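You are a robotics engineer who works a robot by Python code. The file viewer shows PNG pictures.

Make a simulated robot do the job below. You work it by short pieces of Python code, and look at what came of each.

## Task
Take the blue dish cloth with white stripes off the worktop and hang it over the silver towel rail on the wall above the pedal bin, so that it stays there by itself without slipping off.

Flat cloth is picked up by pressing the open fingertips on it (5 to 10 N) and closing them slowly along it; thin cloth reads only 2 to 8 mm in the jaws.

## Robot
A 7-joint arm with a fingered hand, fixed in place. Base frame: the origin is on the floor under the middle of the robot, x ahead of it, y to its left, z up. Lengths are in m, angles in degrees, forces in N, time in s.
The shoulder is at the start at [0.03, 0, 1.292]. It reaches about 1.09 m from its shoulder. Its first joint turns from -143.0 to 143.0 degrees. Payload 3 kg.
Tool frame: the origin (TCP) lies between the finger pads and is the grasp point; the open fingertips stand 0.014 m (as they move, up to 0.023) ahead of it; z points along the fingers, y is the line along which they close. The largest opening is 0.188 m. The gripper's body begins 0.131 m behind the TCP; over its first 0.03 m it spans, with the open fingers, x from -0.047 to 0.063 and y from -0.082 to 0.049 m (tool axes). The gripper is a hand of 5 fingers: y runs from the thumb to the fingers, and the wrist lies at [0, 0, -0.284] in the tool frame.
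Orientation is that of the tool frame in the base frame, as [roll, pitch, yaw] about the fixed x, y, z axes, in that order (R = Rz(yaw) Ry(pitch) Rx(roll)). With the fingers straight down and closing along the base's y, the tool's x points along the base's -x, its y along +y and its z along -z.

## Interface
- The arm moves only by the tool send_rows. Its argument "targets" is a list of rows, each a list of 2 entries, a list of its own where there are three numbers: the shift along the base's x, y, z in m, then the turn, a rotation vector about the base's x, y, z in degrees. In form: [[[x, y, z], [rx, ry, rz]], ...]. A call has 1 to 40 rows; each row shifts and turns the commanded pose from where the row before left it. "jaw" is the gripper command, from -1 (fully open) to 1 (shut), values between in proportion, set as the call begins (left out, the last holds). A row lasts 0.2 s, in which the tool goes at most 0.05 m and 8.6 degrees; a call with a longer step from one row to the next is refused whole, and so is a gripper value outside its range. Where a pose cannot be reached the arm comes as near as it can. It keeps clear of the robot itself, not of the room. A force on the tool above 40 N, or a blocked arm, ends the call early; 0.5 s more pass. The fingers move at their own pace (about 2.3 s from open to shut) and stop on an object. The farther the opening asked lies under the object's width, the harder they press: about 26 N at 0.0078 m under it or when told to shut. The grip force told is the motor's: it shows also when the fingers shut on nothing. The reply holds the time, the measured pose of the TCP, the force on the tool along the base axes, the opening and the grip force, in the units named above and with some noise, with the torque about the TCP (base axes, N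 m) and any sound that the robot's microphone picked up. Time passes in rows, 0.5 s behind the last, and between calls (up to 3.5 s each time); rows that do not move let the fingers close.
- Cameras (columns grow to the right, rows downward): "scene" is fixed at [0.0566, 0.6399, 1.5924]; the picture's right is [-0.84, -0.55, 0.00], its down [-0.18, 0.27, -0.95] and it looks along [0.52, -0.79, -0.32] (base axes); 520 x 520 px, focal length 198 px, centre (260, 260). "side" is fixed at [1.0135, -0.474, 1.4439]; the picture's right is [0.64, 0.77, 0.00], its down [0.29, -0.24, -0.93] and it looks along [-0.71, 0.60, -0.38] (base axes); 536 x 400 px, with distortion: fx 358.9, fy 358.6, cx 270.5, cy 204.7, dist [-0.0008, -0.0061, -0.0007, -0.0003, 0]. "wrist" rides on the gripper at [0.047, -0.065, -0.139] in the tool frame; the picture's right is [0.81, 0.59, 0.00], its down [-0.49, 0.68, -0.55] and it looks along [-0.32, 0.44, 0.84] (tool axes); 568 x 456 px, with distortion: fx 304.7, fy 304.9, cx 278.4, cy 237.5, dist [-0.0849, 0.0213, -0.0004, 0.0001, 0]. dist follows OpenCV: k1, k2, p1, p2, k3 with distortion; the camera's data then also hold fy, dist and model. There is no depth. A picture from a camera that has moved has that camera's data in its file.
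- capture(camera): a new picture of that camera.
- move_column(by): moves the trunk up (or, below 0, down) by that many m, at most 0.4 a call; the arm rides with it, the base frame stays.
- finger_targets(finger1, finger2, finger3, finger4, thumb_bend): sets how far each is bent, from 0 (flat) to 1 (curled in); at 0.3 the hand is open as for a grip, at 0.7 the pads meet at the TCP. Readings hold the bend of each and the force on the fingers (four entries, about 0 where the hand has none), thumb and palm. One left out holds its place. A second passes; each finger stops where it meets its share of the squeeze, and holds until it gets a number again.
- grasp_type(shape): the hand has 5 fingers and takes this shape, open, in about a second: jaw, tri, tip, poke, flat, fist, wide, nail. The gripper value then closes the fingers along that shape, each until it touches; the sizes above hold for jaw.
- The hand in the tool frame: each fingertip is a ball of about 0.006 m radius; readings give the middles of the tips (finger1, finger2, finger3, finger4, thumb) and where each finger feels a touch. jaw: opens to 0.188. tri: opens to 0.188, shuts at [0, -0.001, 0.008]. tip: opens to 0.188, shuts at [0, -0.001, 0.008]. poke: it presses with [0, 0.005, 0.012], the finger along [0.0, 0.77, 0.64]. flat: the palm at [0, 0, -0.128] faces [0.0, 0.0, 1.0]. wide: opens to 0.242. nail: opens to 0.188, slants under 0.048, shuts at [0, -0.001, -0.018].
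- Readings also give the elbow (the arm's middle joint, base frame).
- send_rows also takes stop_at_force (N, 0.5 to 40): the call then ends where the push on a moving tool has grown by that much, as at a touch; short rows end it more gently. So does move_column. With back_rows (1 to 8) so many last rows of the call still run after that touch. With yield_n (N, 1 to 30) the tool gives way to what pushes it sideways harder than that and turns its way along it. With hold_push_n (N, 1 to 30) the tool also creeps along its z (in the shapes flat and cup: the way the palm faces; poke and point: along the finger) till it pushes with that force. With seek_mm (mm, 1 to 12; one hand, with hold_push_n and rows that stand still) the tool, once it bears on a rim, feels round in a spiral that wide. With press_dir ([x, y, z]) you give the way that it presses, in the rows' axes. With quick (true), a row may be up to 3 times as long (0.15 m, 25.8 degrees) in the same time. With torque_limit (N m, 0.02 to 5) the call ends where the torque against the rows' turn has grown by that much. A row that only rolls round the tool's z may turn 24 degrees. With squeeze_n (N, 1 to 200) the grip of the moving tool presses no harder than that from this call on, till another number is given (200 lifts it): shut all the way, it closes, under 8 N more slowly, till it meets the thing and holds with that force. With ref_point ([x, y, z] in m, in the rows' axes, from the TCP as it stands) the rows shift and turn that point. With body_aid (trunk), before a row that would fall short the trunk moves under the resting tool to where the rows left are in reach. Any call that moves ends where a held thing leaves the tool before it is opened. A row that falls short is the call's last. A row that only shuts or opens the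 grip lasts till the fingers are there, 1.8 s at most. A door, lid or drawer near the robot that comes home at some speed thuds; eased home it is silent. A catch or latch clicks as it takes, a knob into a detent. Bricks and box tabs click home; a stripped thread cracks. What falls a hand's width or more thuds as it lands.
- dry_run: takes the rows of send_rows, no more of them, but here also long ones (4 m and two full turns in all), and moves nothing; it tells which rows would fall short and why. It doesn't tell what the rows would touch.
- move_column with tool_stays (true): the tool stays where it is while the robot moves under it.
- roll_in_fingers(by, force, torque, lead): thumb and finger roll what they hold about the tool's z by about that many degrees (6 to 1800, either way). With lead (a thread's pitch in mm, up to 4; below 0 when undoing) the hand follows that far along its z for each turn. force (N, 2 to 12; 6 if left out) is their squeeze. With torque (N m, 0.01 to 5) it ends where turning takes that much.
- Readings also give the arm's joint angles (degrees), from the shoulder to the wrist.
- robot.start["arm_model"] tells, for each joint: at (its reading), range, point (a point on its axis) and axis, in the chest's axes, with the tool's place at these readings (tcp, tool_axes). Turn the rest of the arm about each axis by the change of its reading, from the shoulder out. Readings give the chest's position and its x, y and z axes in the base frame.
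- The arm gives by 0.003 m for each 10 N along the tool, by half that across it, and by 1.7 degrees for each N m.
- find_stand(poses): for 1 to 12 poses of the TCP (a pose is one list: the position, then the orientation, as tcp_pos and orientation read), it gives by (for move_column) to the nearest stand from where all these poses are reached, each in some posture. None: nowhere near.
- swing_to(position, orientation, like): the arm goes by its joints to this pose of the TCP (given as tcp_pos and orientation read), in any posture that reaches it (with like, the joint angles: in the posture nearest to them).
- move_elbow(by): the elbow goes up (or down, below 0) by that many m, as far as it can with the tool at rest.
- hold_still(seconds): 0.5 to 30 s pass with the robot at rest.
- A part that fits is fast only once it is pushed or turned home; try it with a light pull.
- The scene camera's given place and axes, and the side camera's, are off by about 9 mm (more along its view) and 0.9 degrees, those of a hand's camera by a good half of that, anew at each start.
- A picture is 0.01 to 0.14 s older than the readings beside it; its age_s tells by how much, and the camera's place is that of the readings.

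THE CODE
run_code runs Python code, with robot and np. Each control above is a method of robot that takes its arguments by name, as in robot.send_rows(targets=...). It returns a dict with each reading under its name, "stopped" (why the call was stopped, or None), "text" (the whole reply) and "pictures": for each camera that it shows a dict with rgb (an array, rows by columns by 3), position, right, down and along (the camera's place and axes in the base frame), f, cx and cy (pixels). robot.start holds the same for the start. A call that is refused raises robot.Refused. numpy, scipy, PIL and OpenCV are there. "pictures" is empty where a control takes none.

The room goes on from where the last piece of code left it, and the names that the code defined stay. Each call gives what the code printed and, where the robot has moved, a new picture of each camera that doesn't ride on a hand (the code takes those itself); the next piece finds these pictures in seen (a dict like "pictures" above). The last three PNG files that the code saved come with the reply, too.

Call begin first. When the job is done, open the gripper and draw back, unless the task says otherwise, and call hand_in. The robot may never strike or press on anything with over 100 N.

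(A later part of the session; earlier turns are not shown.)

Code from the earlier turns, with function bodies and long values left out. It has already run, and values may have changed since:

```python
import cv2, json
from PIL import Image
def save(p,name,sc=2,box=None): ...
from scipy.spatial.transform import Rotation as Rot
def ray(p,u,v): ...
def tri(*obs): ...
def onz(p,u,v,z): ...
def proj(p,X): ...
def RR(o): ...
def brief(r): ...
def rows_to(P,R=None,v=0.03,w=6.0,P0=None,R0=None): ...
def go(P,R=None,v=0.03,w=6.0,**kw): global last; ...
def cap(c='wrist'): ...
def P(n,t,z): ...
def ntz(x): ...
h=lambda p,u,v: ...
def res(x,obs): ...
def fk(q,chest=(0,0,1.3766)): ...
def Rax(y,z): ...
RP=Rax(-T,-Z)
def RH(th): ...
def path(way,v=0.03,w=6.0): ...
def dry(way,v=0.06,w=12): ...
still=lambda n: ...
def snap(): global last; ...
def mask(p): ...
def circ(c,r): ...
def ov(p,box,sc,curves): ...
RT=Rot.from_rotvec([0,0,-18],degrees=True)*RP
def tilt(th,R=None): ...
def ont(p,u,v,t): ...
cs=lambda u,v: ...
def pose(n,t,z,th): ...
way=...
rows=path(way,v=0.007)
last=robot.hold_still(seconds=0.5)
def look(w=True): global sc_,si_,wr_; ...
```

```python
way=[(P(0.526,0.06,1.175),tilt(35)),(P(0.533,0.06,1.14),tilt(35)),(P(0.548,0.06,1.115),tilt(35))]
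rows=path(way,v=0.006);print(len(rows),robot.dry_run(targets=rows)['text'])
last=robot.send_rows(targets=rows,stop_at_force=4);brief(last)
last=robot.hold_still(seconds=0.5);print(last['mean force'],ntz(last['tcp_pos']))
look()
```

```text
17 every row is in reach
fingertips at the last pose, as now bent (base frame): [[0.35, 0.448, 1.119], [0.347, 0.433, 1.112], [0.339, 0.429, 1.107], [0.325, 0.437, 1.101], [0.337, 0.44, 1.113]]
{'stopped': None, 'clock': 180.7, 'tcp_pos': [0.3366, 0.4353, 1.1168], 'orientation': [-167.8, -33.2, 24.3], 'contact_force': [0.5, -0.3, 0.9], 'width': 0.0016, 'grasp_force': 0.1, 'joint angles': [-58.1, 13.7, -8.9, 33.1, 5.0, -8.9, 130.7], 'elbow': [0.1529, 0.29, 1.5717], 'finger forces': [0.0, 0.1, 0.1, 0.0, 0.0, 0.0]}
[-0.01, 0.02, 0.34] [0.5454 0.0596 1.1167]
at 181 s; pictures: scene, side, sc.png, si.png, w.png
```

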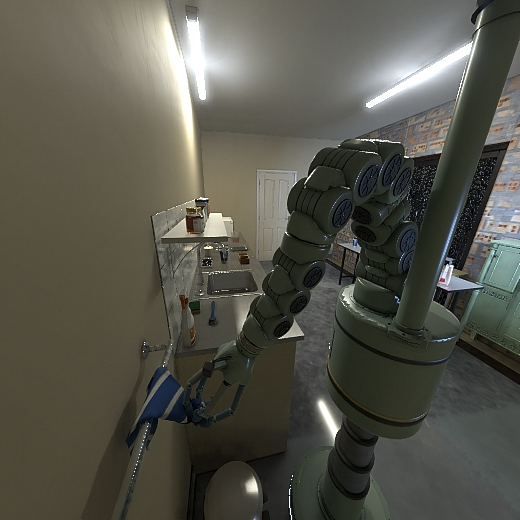

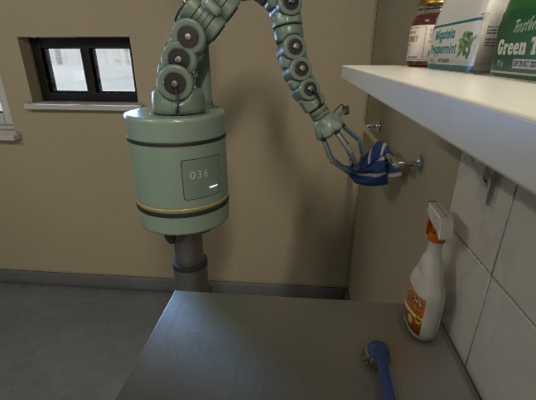

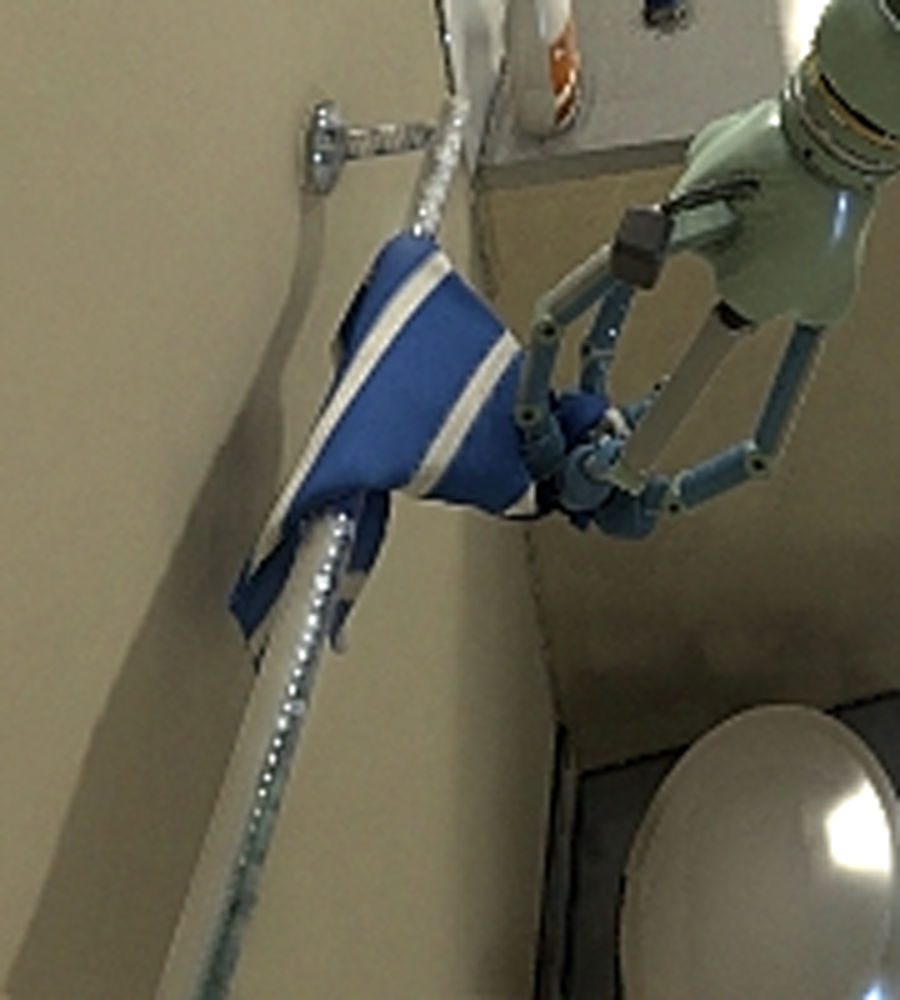

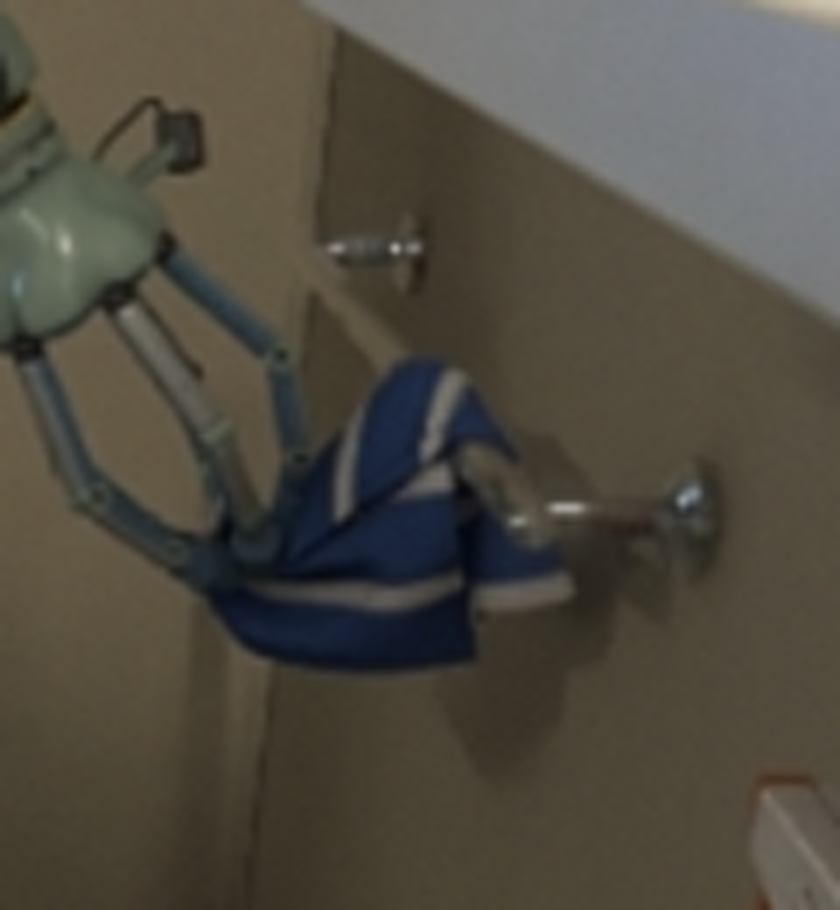

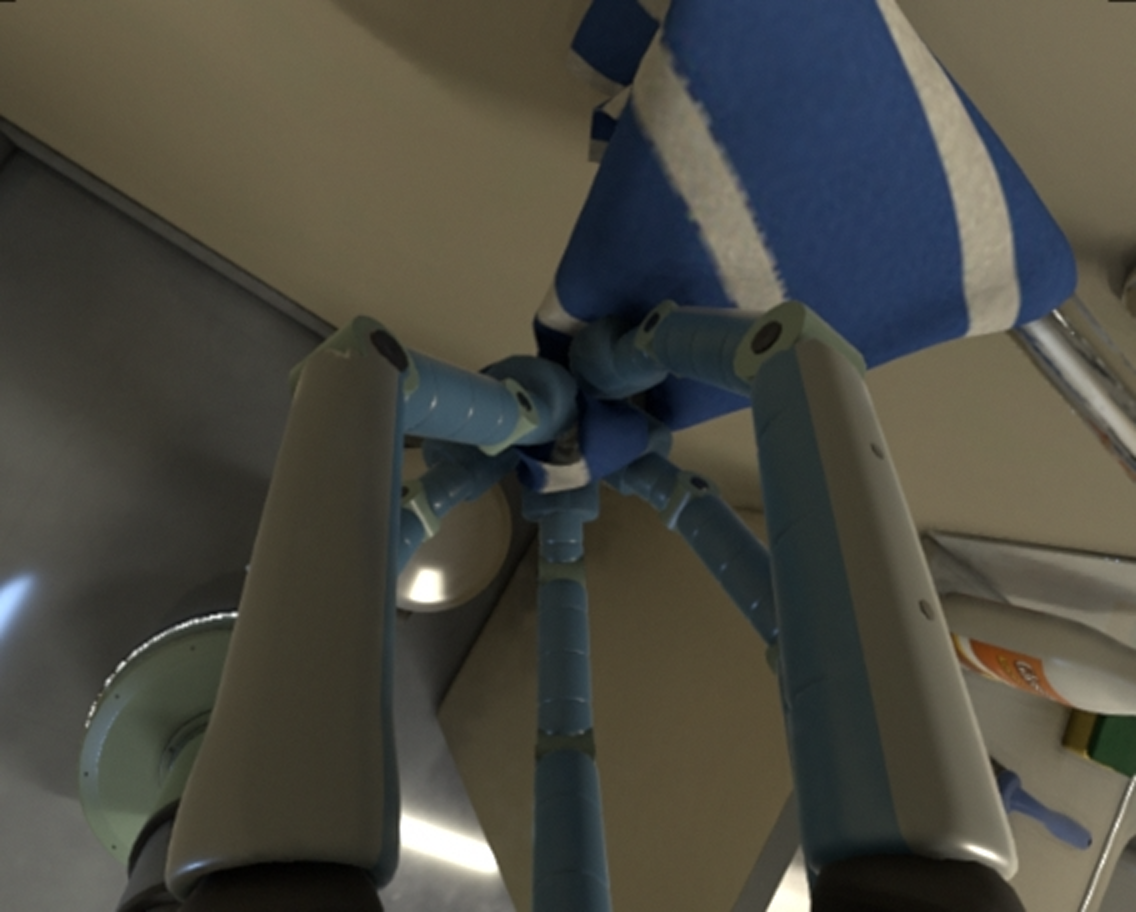

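```python
way=[(P(0.535,0.06,1.15),tilt(35)),(P(0.54,0.06,1.20),tilt(35)),(P(0.575,0.06,1.24),tilt(35)),(P(0.625,0.06,1.262),tilt(35))]
rows=path(way,v=0.007);print(len(rows),robot.dry_run(targets=rows)['text'])
last=robot.send_rows(targets=rows,stop_at_force=4);brief(last)
last=robot.hold_still(seconds=0.5);print(last['mean force'],ntz(last['tcp_pos']))
look()
```

```text
29 every row is in reach
fingertips at the last pose, as now bent (base frame): [[0.404, 0.505, 1.265], [0.401, 0.49, 1.259], [0.393, 0.486, 1.253], [0.38, 0.493, 1.248], [0.391, 0.497, 1.26]]
{'stopped': None, 'clock': 189.8, 'tcp_pos': [0.3931, 0.4907, 1.2628], 'orientation': [-167.8, -33.2, 24.3], 'contact_force': [-0.1, -0.1, -1.0], 'width': 0.0016, 'grasp_force': 0.0, 'joint angles': [-53.5, 10.0, -5.3, 26.3, 1.4, 3.4, 122.5], 'elbow': [0.1729, 0.2529, 1.6672], 'finger forces': [0.1, 0.0, 0.1, 0.0, 0.0, 0.0]}
[0.35, 0.4, -0.23] [0.6259 0.0585 1.263 ]
at 190 s; pictures: scene, side, sc.png, si.png, w.png
```

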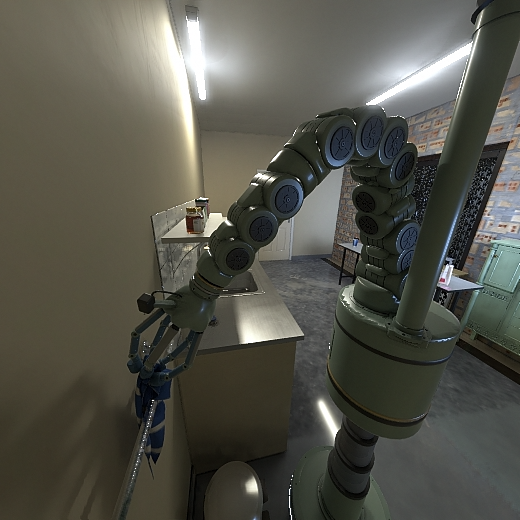

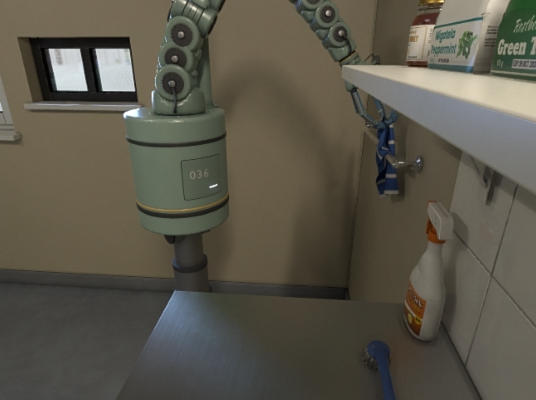

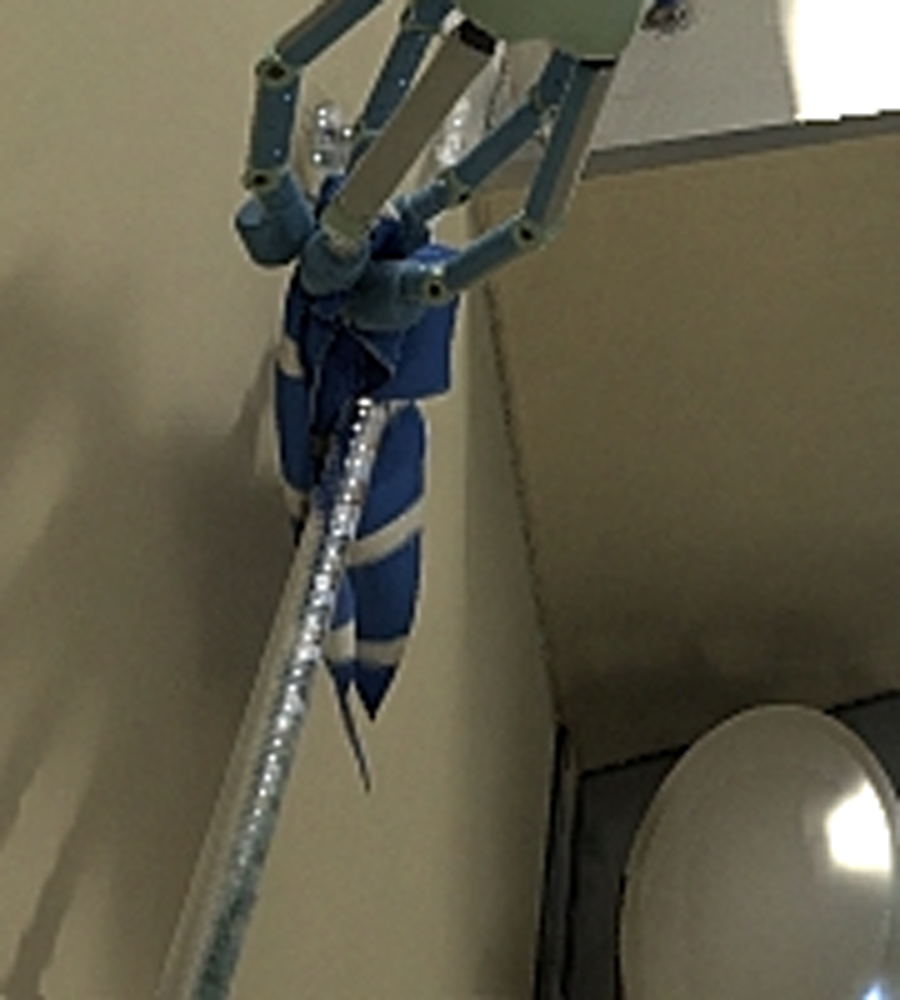

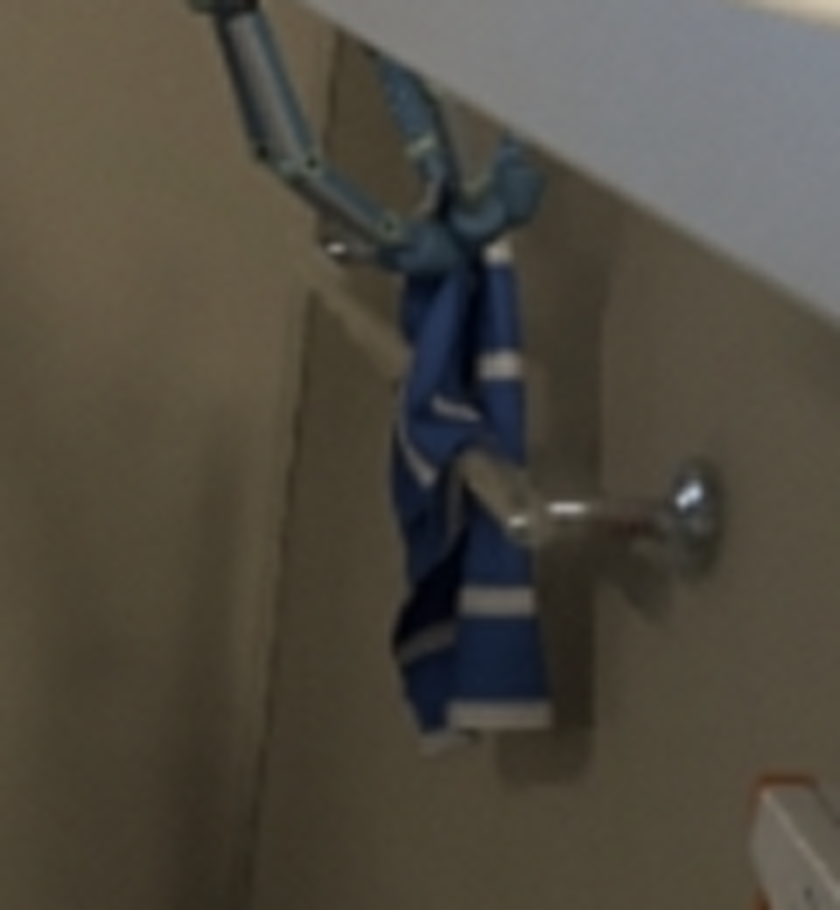

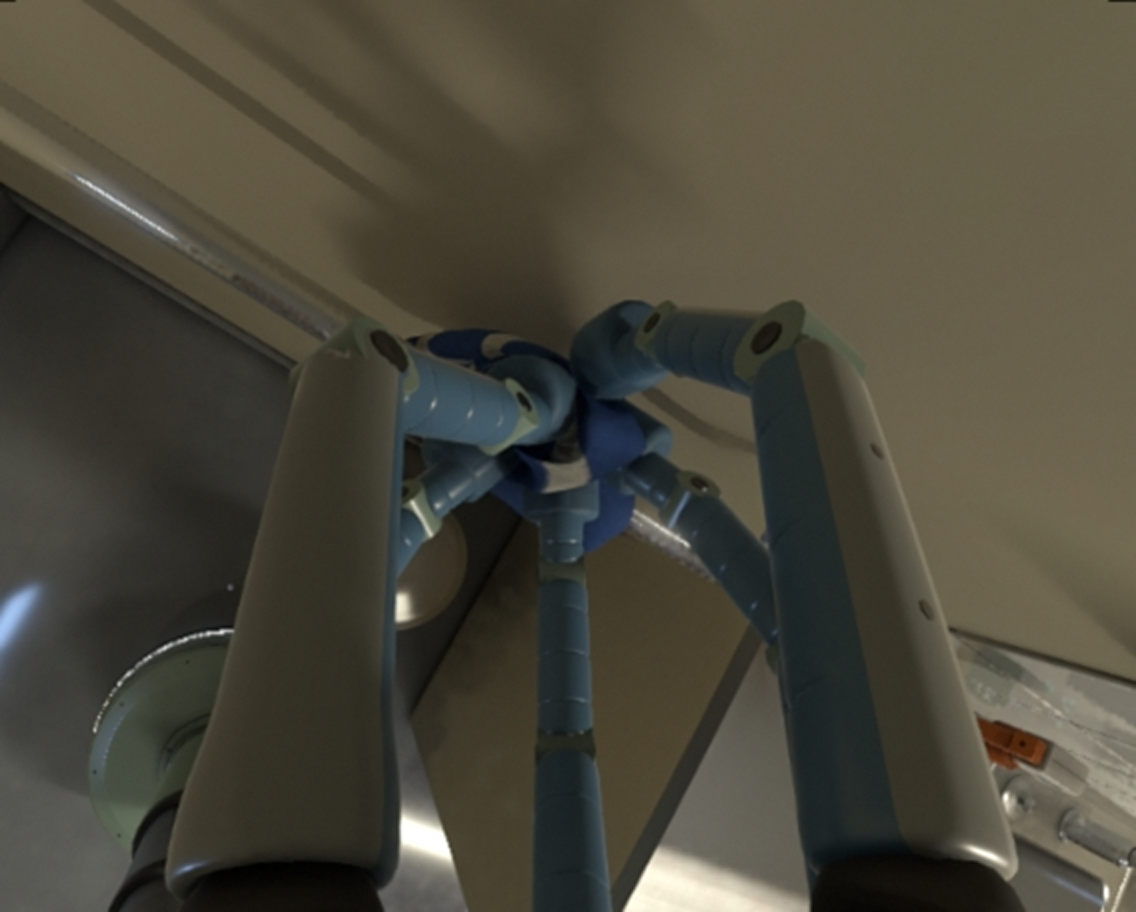

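```python
way=[(P(0.585,0.06,1.246),tilt(35)),(P(0.555,0.06,1.215),tilt(35)),(P(0.543,0.06,1.175),tilt(35)),(P(0.552,0.06,1.134),tilt(35))]
rows=path(way,v=0.006);print(len(rows),robot.dry_run(targets=rows)['text'])
last=robot.send_rows(targets=rows,stop_at_force=4);brief(last)
last=robot.hold_still(seconds=0.5);print(last['mean force'],ntz(last['tcp_pos']))
look()
```

```text
30 every row is in reach
fingertips at the last pose, as now bent (base frame): [[0.351, 0.453, 1.136], [0.348, 0.438, 1.13], [0.341, 0.435, 1.123], [0.327, 0.442, 1.119], [0.338, 0.445, 1.13]]
{'stopped': None, 'clock': 197.9, 'tcp_pos': [0.3379, 0.4405, 1.1333], 'orientation': [-167.7, -32.8, 24.2], 'contact_force': [0.6, -0.5, -0.9], 'width': 0.0015, 'grasp_force': 0.0, 'joint angles': [-57.9, 12.8, -8.7, 32.7, 3.2, -7.5, 131.5], 'elbow': [0.1553, 0.285, 1.5902], 'finger forces': [0.0, 0.1, 0.0, 0.0, 0.1, 0.0]}
[-0.17, 0.02, -0.18] [0.5515 0.0631 1.1334]
at 199 s; pictures: scene, side, sc.png, si.png, w.png
```

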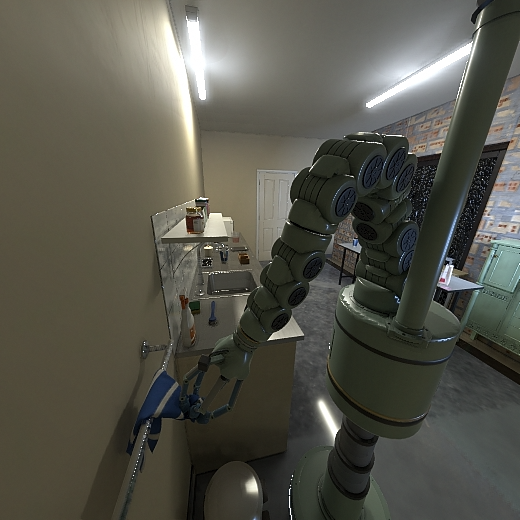

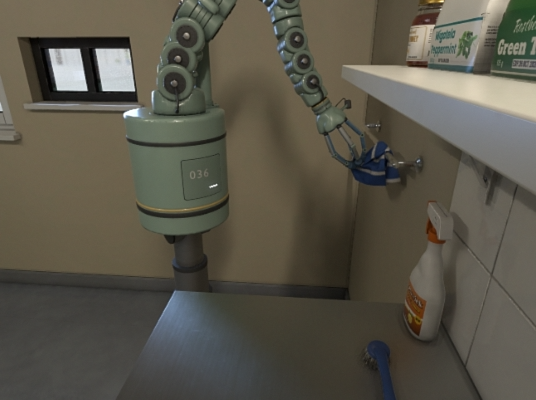

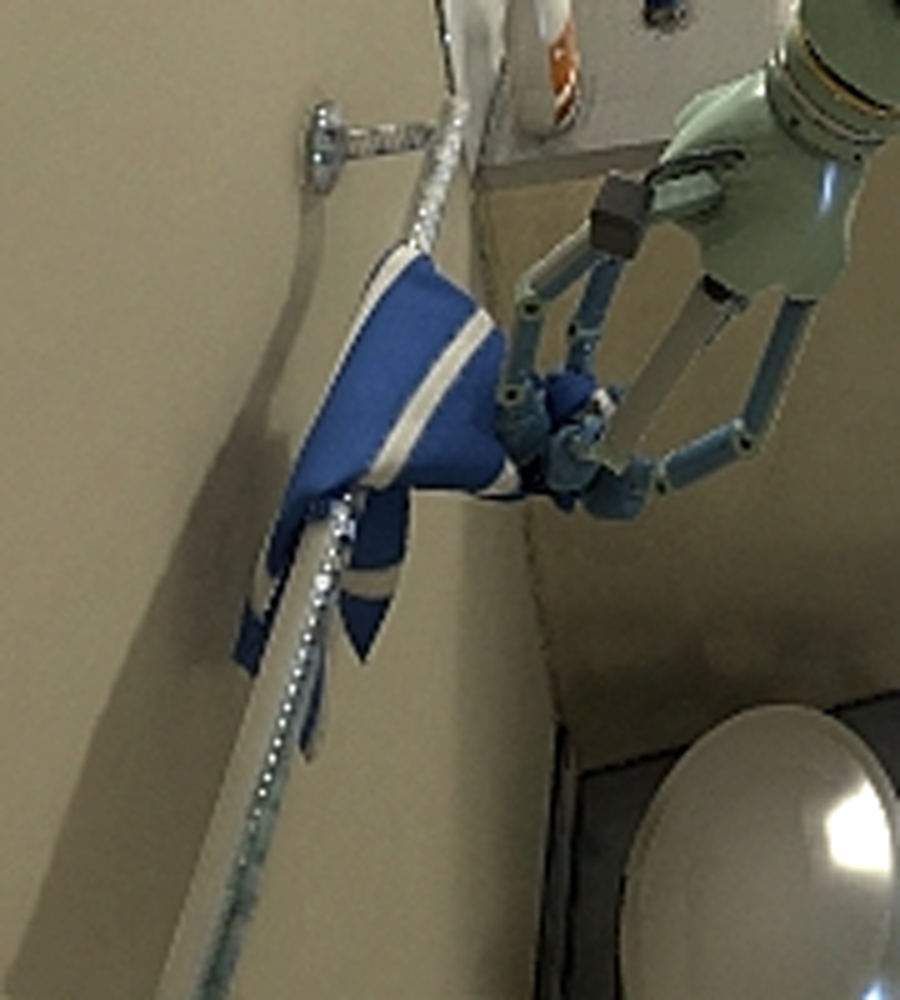

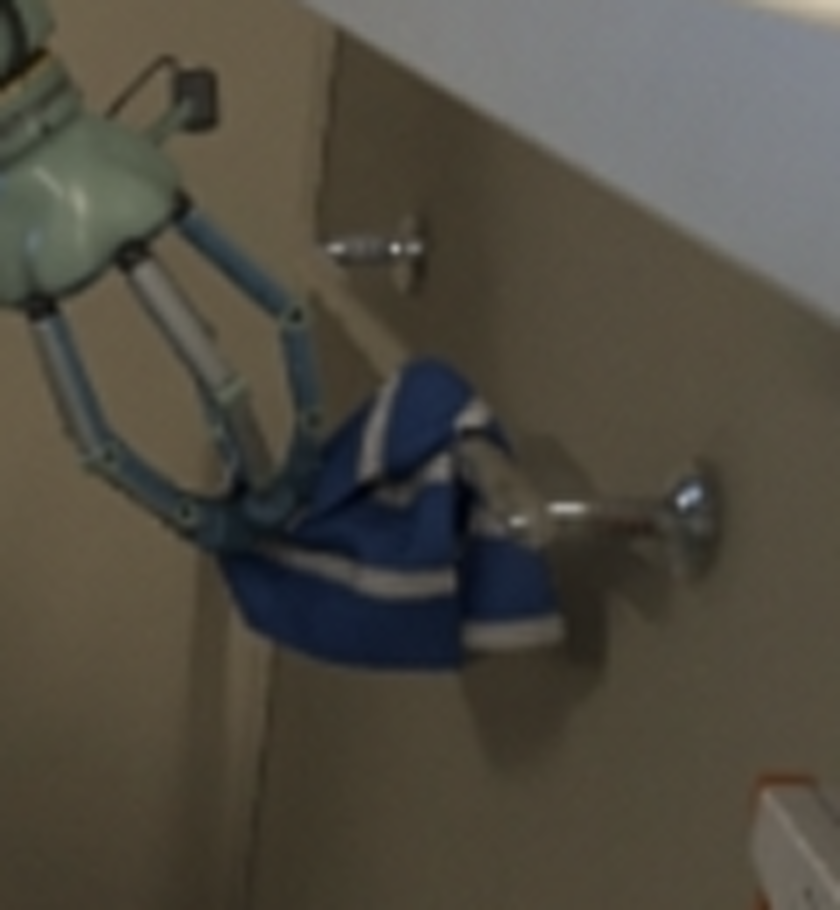

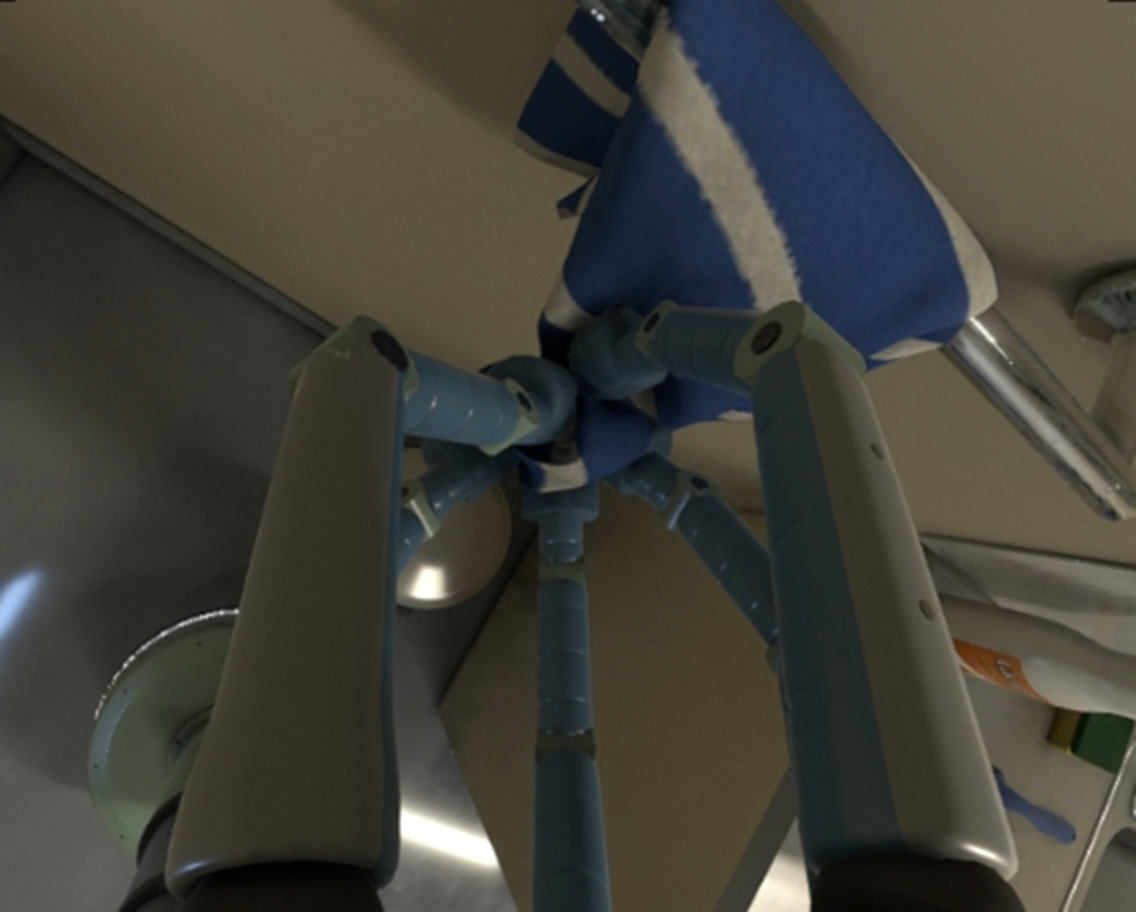

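```python
last=robot.finger_targets(finger4=0.5);print(last['bend'])
last=robot.finger_targets(finger2=0.62,finger3=0.6,thumb_bend=0.62);print(last['bend'],last['contact_force'])
last=robot.finger_targets(finger2=0.5,finger3=0.48,finger4=0.45,thumb_bend=0.5);print(last['bend'],last['contact_force'])
last=robot.hold_still(seconds=1.5);print(last['text'])
look()
```

```text
[0.65, 0.69, 0.69, 0.54, 0.69]
[0.66, 0.62, 0.6, 0.5, 0.61] [0.0, 0.4, -0.6]
[0.66, 0.5, 0.48, 0.45, 0.5] [0.0, -1.6, -0.1]
clock: 203.7
tcp_pos: [0.3379, 0.4404, 1.1333]
orientation: [-167.7, -32.8, 24.2]
contact_force: [0.7, -0.1, 0.0]
mean force: [0.1, -0.14, 0.03]
moment: [-0.03, 0.01, 0.01]
width: 0.0362
grasp_force: 0.0
shape: fingers
bend: [0.66, 0.5, 0.48, 0.45, 0.5]
finger forces: [0.0, 0.1, 0.0, 0.0, 0.0, 0.0]
fingertips: [[0.0154, -0.0048, 0.0075], [0.0311, 0.0432, 0.007], [-0.0332, 0.047, 0.0075], [-0.061, -0.0197, 0.0076], [0.0004, -0.054, 0.007]]
joint angles: [-57.9, 12.8, -8.7, 32.7, 3.2, -7.5, 131.5]
elbow: [0.1553, 0.285, 1.5902]
trunk travel left (down, up): [-0.399, 0.091]
chest position: [-0.001, 0.0006, 1.3756]
chest axes: [[1.0, 0.0, 0.0], [0.0, 1.0, 0.0], [0.0, 0.0, 1.0]]
stops so far: 1
at 204 s; pictures: scene, side, sc.png, si.png, w.png
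```

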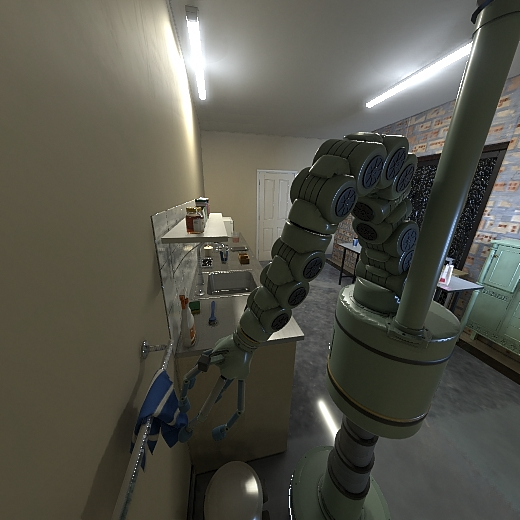

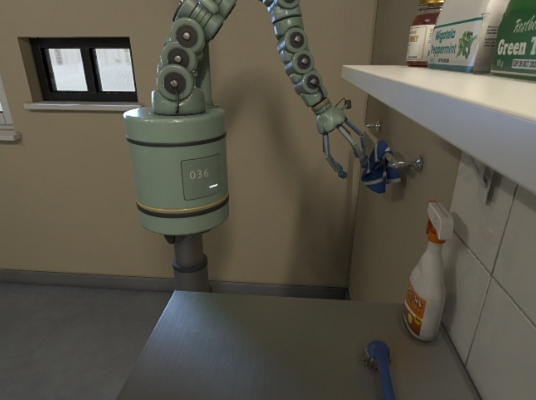

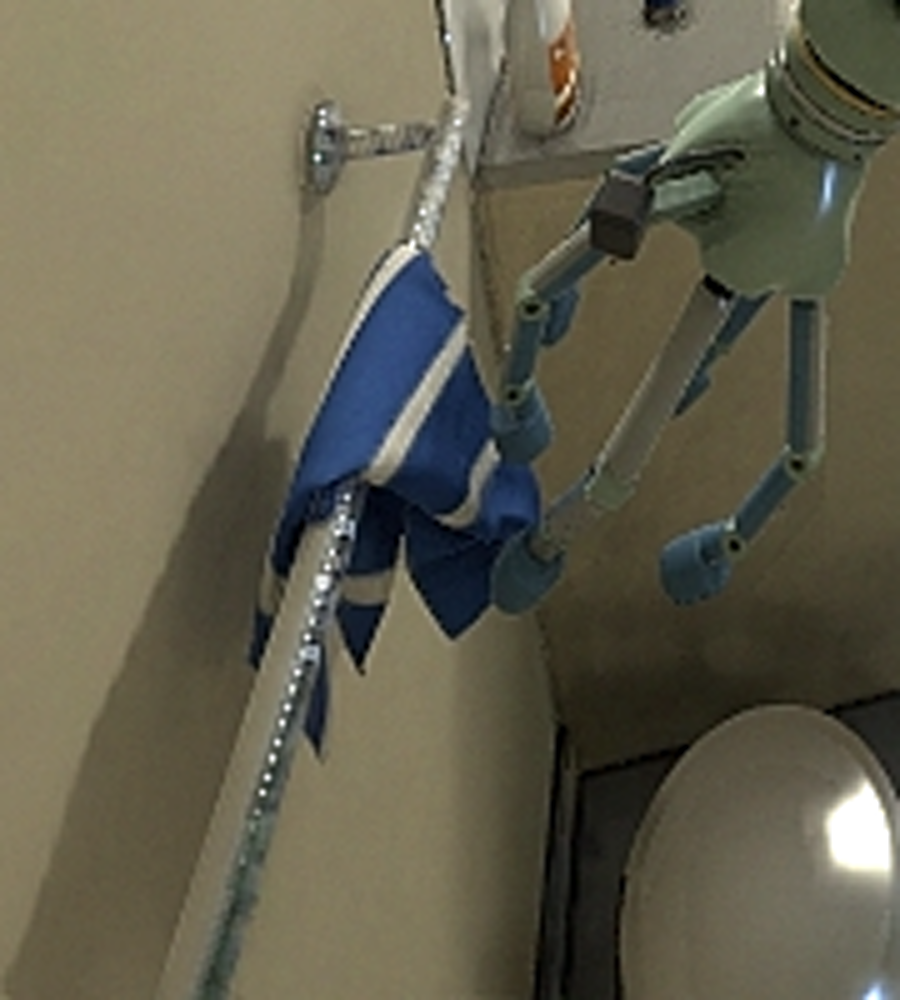

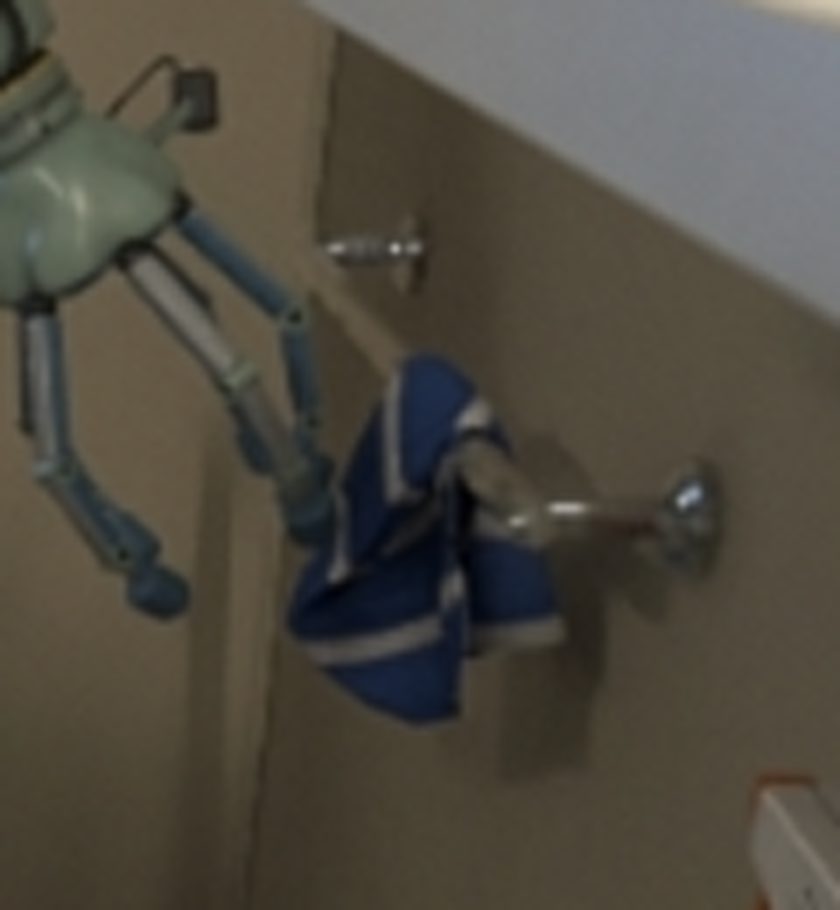

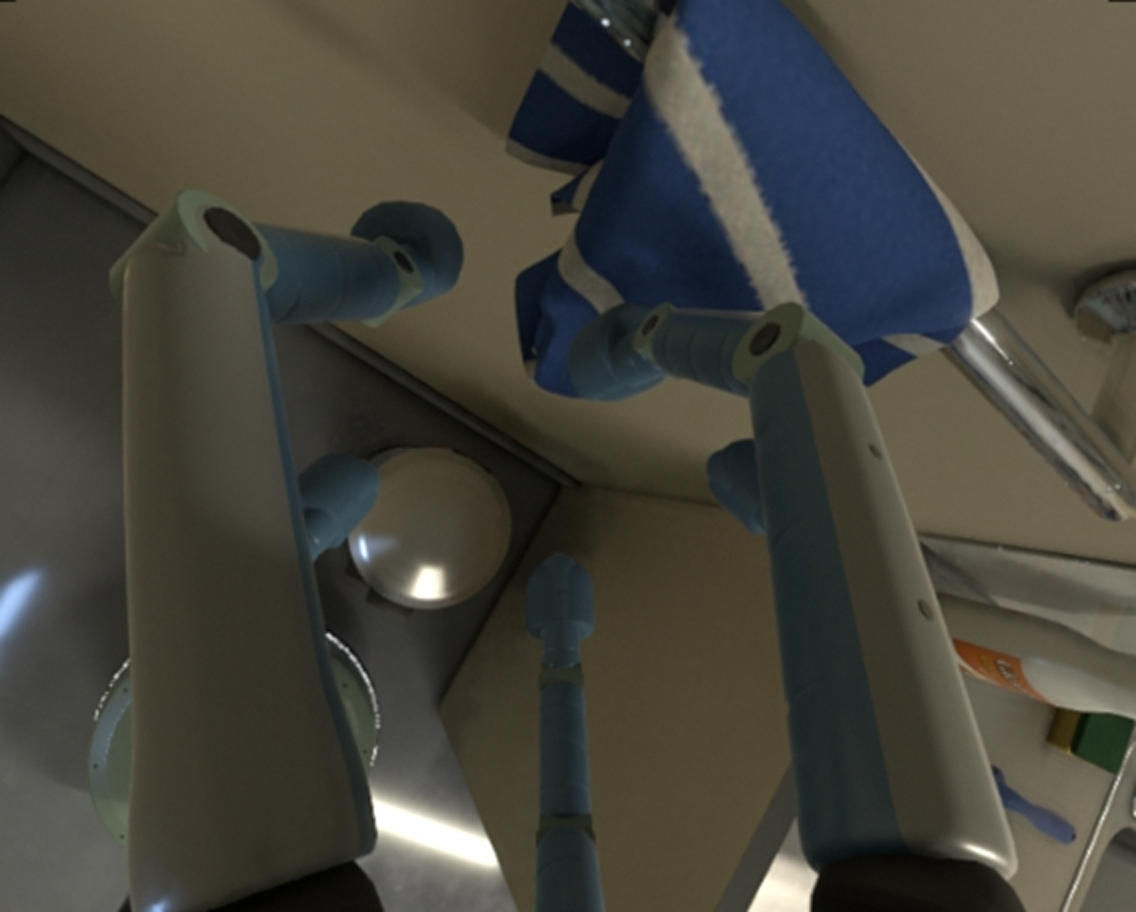

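```python
way=[(P(0.515,0.06,1.155),tilt(30)),(P(0.47,0.05,1.20),tilt(20)),(P(0.44,0.04,1.25),tilt(12))]
rows=path(way,v=0.008,w=2);print(len(rows),robot.dry_run(targets=rows)['text'])
last=robot.send_rows(targets=rows);brief(last)
last=robot.hold_still(seconds=1);print(ntz(last['tcp_pos']))
look()
```

```text
23 every row is in reach
fingertips at the last pose, as now bent (base frame): [[0.289, 0.356, 1.245], [0.326, 0.321, 1.247], [0.271, 0.288, 1.232], [0.216, 0.334, 1.231], [0.252, 0.392, 1.247]]
{'stopped': None, 'clock': 208.7, 'tcp_pos': [0.2765, 0.3432, 1.2479], 'orientation': [-176.1, -11.5, 27.9], 'contact_force': [0.0, 0.5, 0.4], 'width': 0.0362, 'grasp_force': 0.1, 'joint angles': [-55.9, 5.0, 0.1, 30.0, -3.9, 11.0, 120.5], 'elbow': [0.1548, 0.1857, 1.7134], 'finger forces': [0.0, 0.0, 0.0, 0.0, 0.0, 0.0]}
[0.4394 0.04   1.2479]
at 210 s; pictures: scene, side, sc.png, si.png, w.png
```

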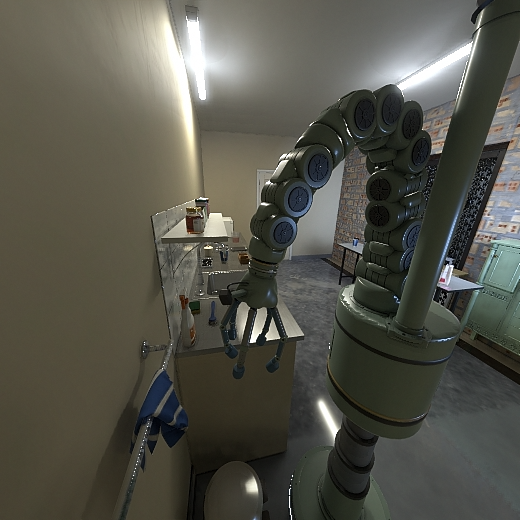

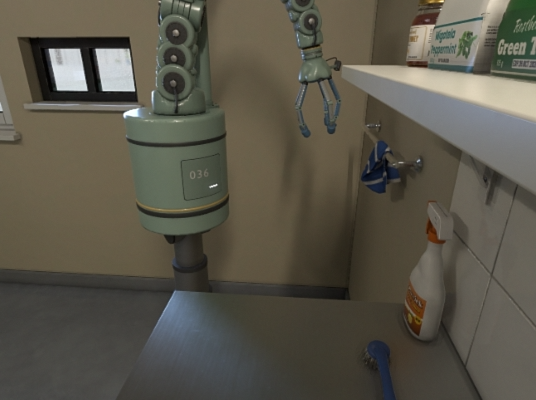

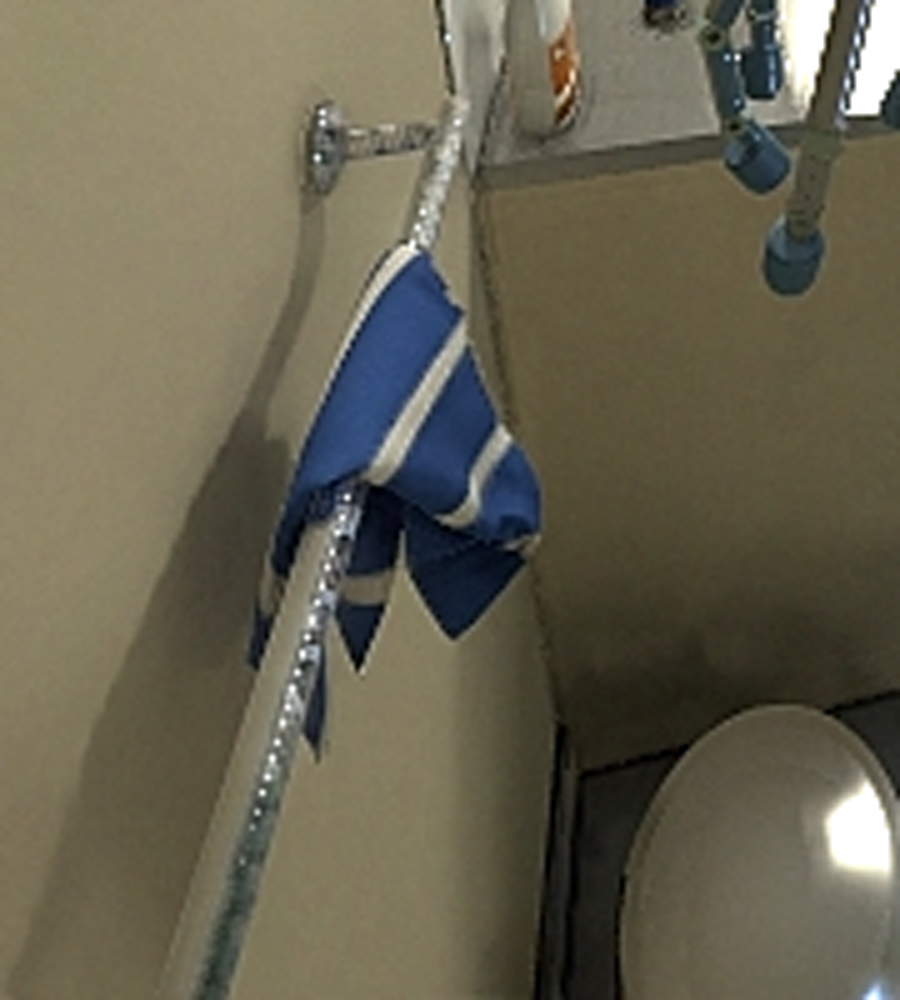

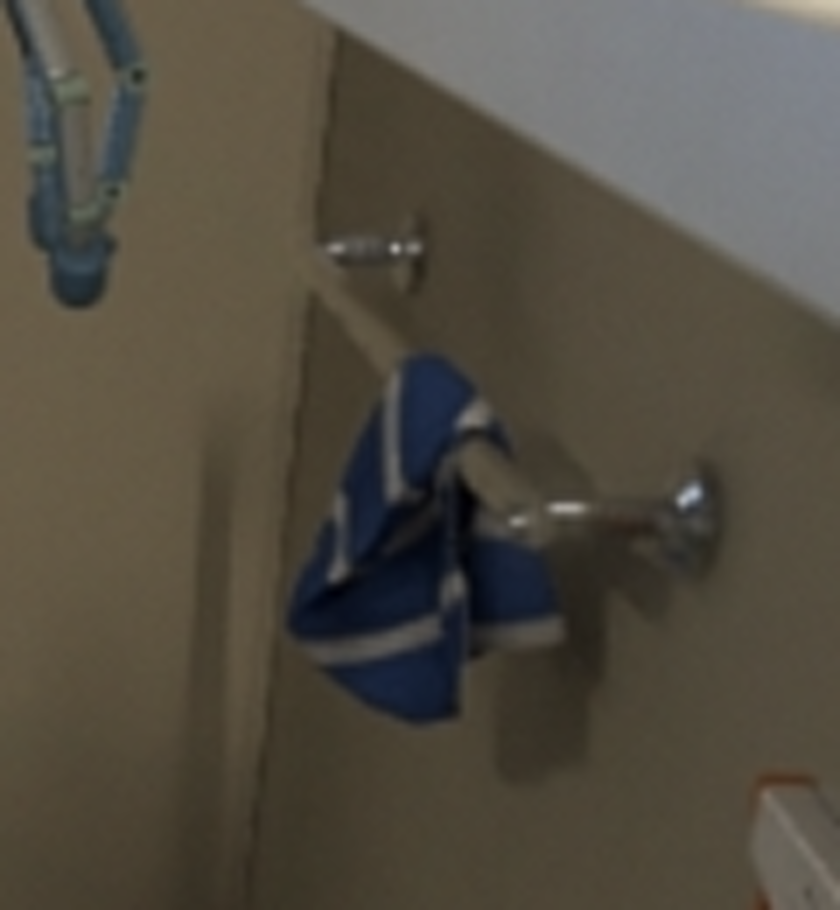

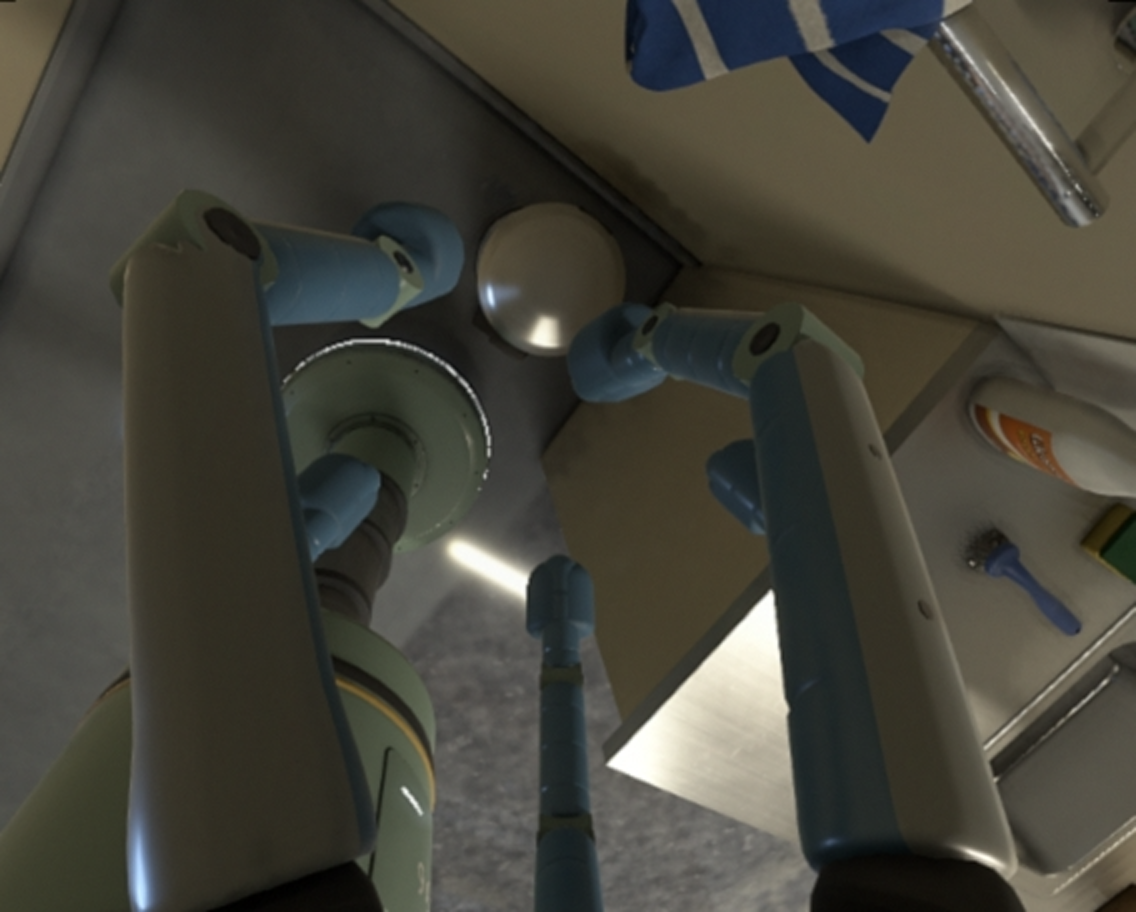

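```python
way=[(P(0.40,0.02,1.30),RT),(P(0.39,0.0,1.30),RP),(P(0.39,0.0,1.30),RH(0)),(P(0.39,0.0,1.30),Rot.from_rotvec([0,0,35],degrees=True)*RH(0))]
rows=path(way,v=0.02,w=7);d=robot.dry_run(targets=rows)['text'];print(len(rows),d)
if d.startswith('every'):
    last=robot.send_rows(targets=rows);brief(last)
last=robot.grasp_type(shape='jaw')
last=robot.send_rows(targets=still(6),jaw=-1,squeeze_n=200);brief(last)
A=cap();As=cap('scene')
last=robot.hold_still(seconds=20);print(last['text'])
look();B=wr_
def bm(p):
    im=p['rgb'].astype(int);return (im[...,2]>im[...,0]+25)&(im[...,2]>im[...,1]+14)
for a_,b_,box in[(A,B,(190,200,420,330)),(As,sc_,(120,360,200,490))]:
    for p_ in(a_,b_):
        m=bm(p_)[box[1]:box[3],box[0]:box[2]];print(m.sum(),np.round(np.argwhere(m).mean(0),2))
```

```text
25 every row is in reach
fingertips at the last pose, as now bent (base frame): [[0.256, 0.277, 1.294], [0.248, 0.327, 1.295], [0.313, 0.321, 1.294], [0.33, 0.25, 1.294], [0.263, 0.227, 1.295]]
{'stopped': None, 'clock': 215.1, 'tcp_pos': [0.271, 0.2802, 1.3005], 'orientation': [179.7, 0.0, 170.8], 'contact_force': [0.4, 0.0, 0.4], 'width': 0.0362, 'grasp_force': 0.1, 'joint angles': [-69.5, 2.0, 25.5, 25.3, -52.5, 25.6, -2.4], 'elbow': [0.2341, 0.0951, 1.7029], 'finger forces': [0.0, 0.0, 0.0, 0.1, 0.1, 0.1]}
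{'stopped': None, 'clock': 217.4, 'tcp_pos': [0.2712, 0.2802, 1.3004], 'orientation': [179.8, 0.0, 170.9], 'contact_force': [1.2, -0.2, 0.4], 'width': 0.1879, 'grasp_force': 0.1, 'joint angles': [-69.5, 2.0, 25.5, 25.3, -52.5, 25.6, -2.5], 'elbow': [0.2341, 0.0951, 1.7029], 'finger forces': [0.0, 0.0, 0.0, 0.0, 0.1, 0.1]}
clock: 237.4
tcp_pos: [0.2712, 0.2803, 1.3004]
orientation: [179.8, 0.0, 170.9]
contact_force: [0.0, -0.7, 0.3]
mean force: [0.05, 0.04, -0.06]
moment: [0.02, 0.02, 0.01]
width: 0.1879
grasp_force: 0.2
shape: jaw
bend: [0.3, 0.3, 0.29, 0.3, 0.3]
finger forces: [0.0, 0.0, 0.0, 0.0, 0.1, 0.1]
fingertips: [[0.0948, -0.0313, 0.0077], [0.0583, 0.0815, 0.0078], [-0.059, 0.0821, 0.0082], [-0.0951, -0.0318, 0.0083], [-0.0002, -0.0998, 0.0074]]
joint angles: [-69.5, 2.0, 25.5, 25.3, -52.5, 25.6, -2.5]
elbow: [0.2341, 0.0951, 1.7029]
trunk travel left (down, up): [-0.399, 0.091]
chest position: [-0.001, 0.0006, 1.3749]
chest axes: [[1.0, 0.0, 0.0], [0.0, 1.0, 0.0], [0.0, 0.0, 1.0]]
stops so far: 1
3518 [ 95.69 116.08]
3550 [ 95.62 116.  ]
938 [40.35 42.02]
929 [40.28 41.93]
at 237 s; pictures: scene, side, sc.png, si.png, w.png
```

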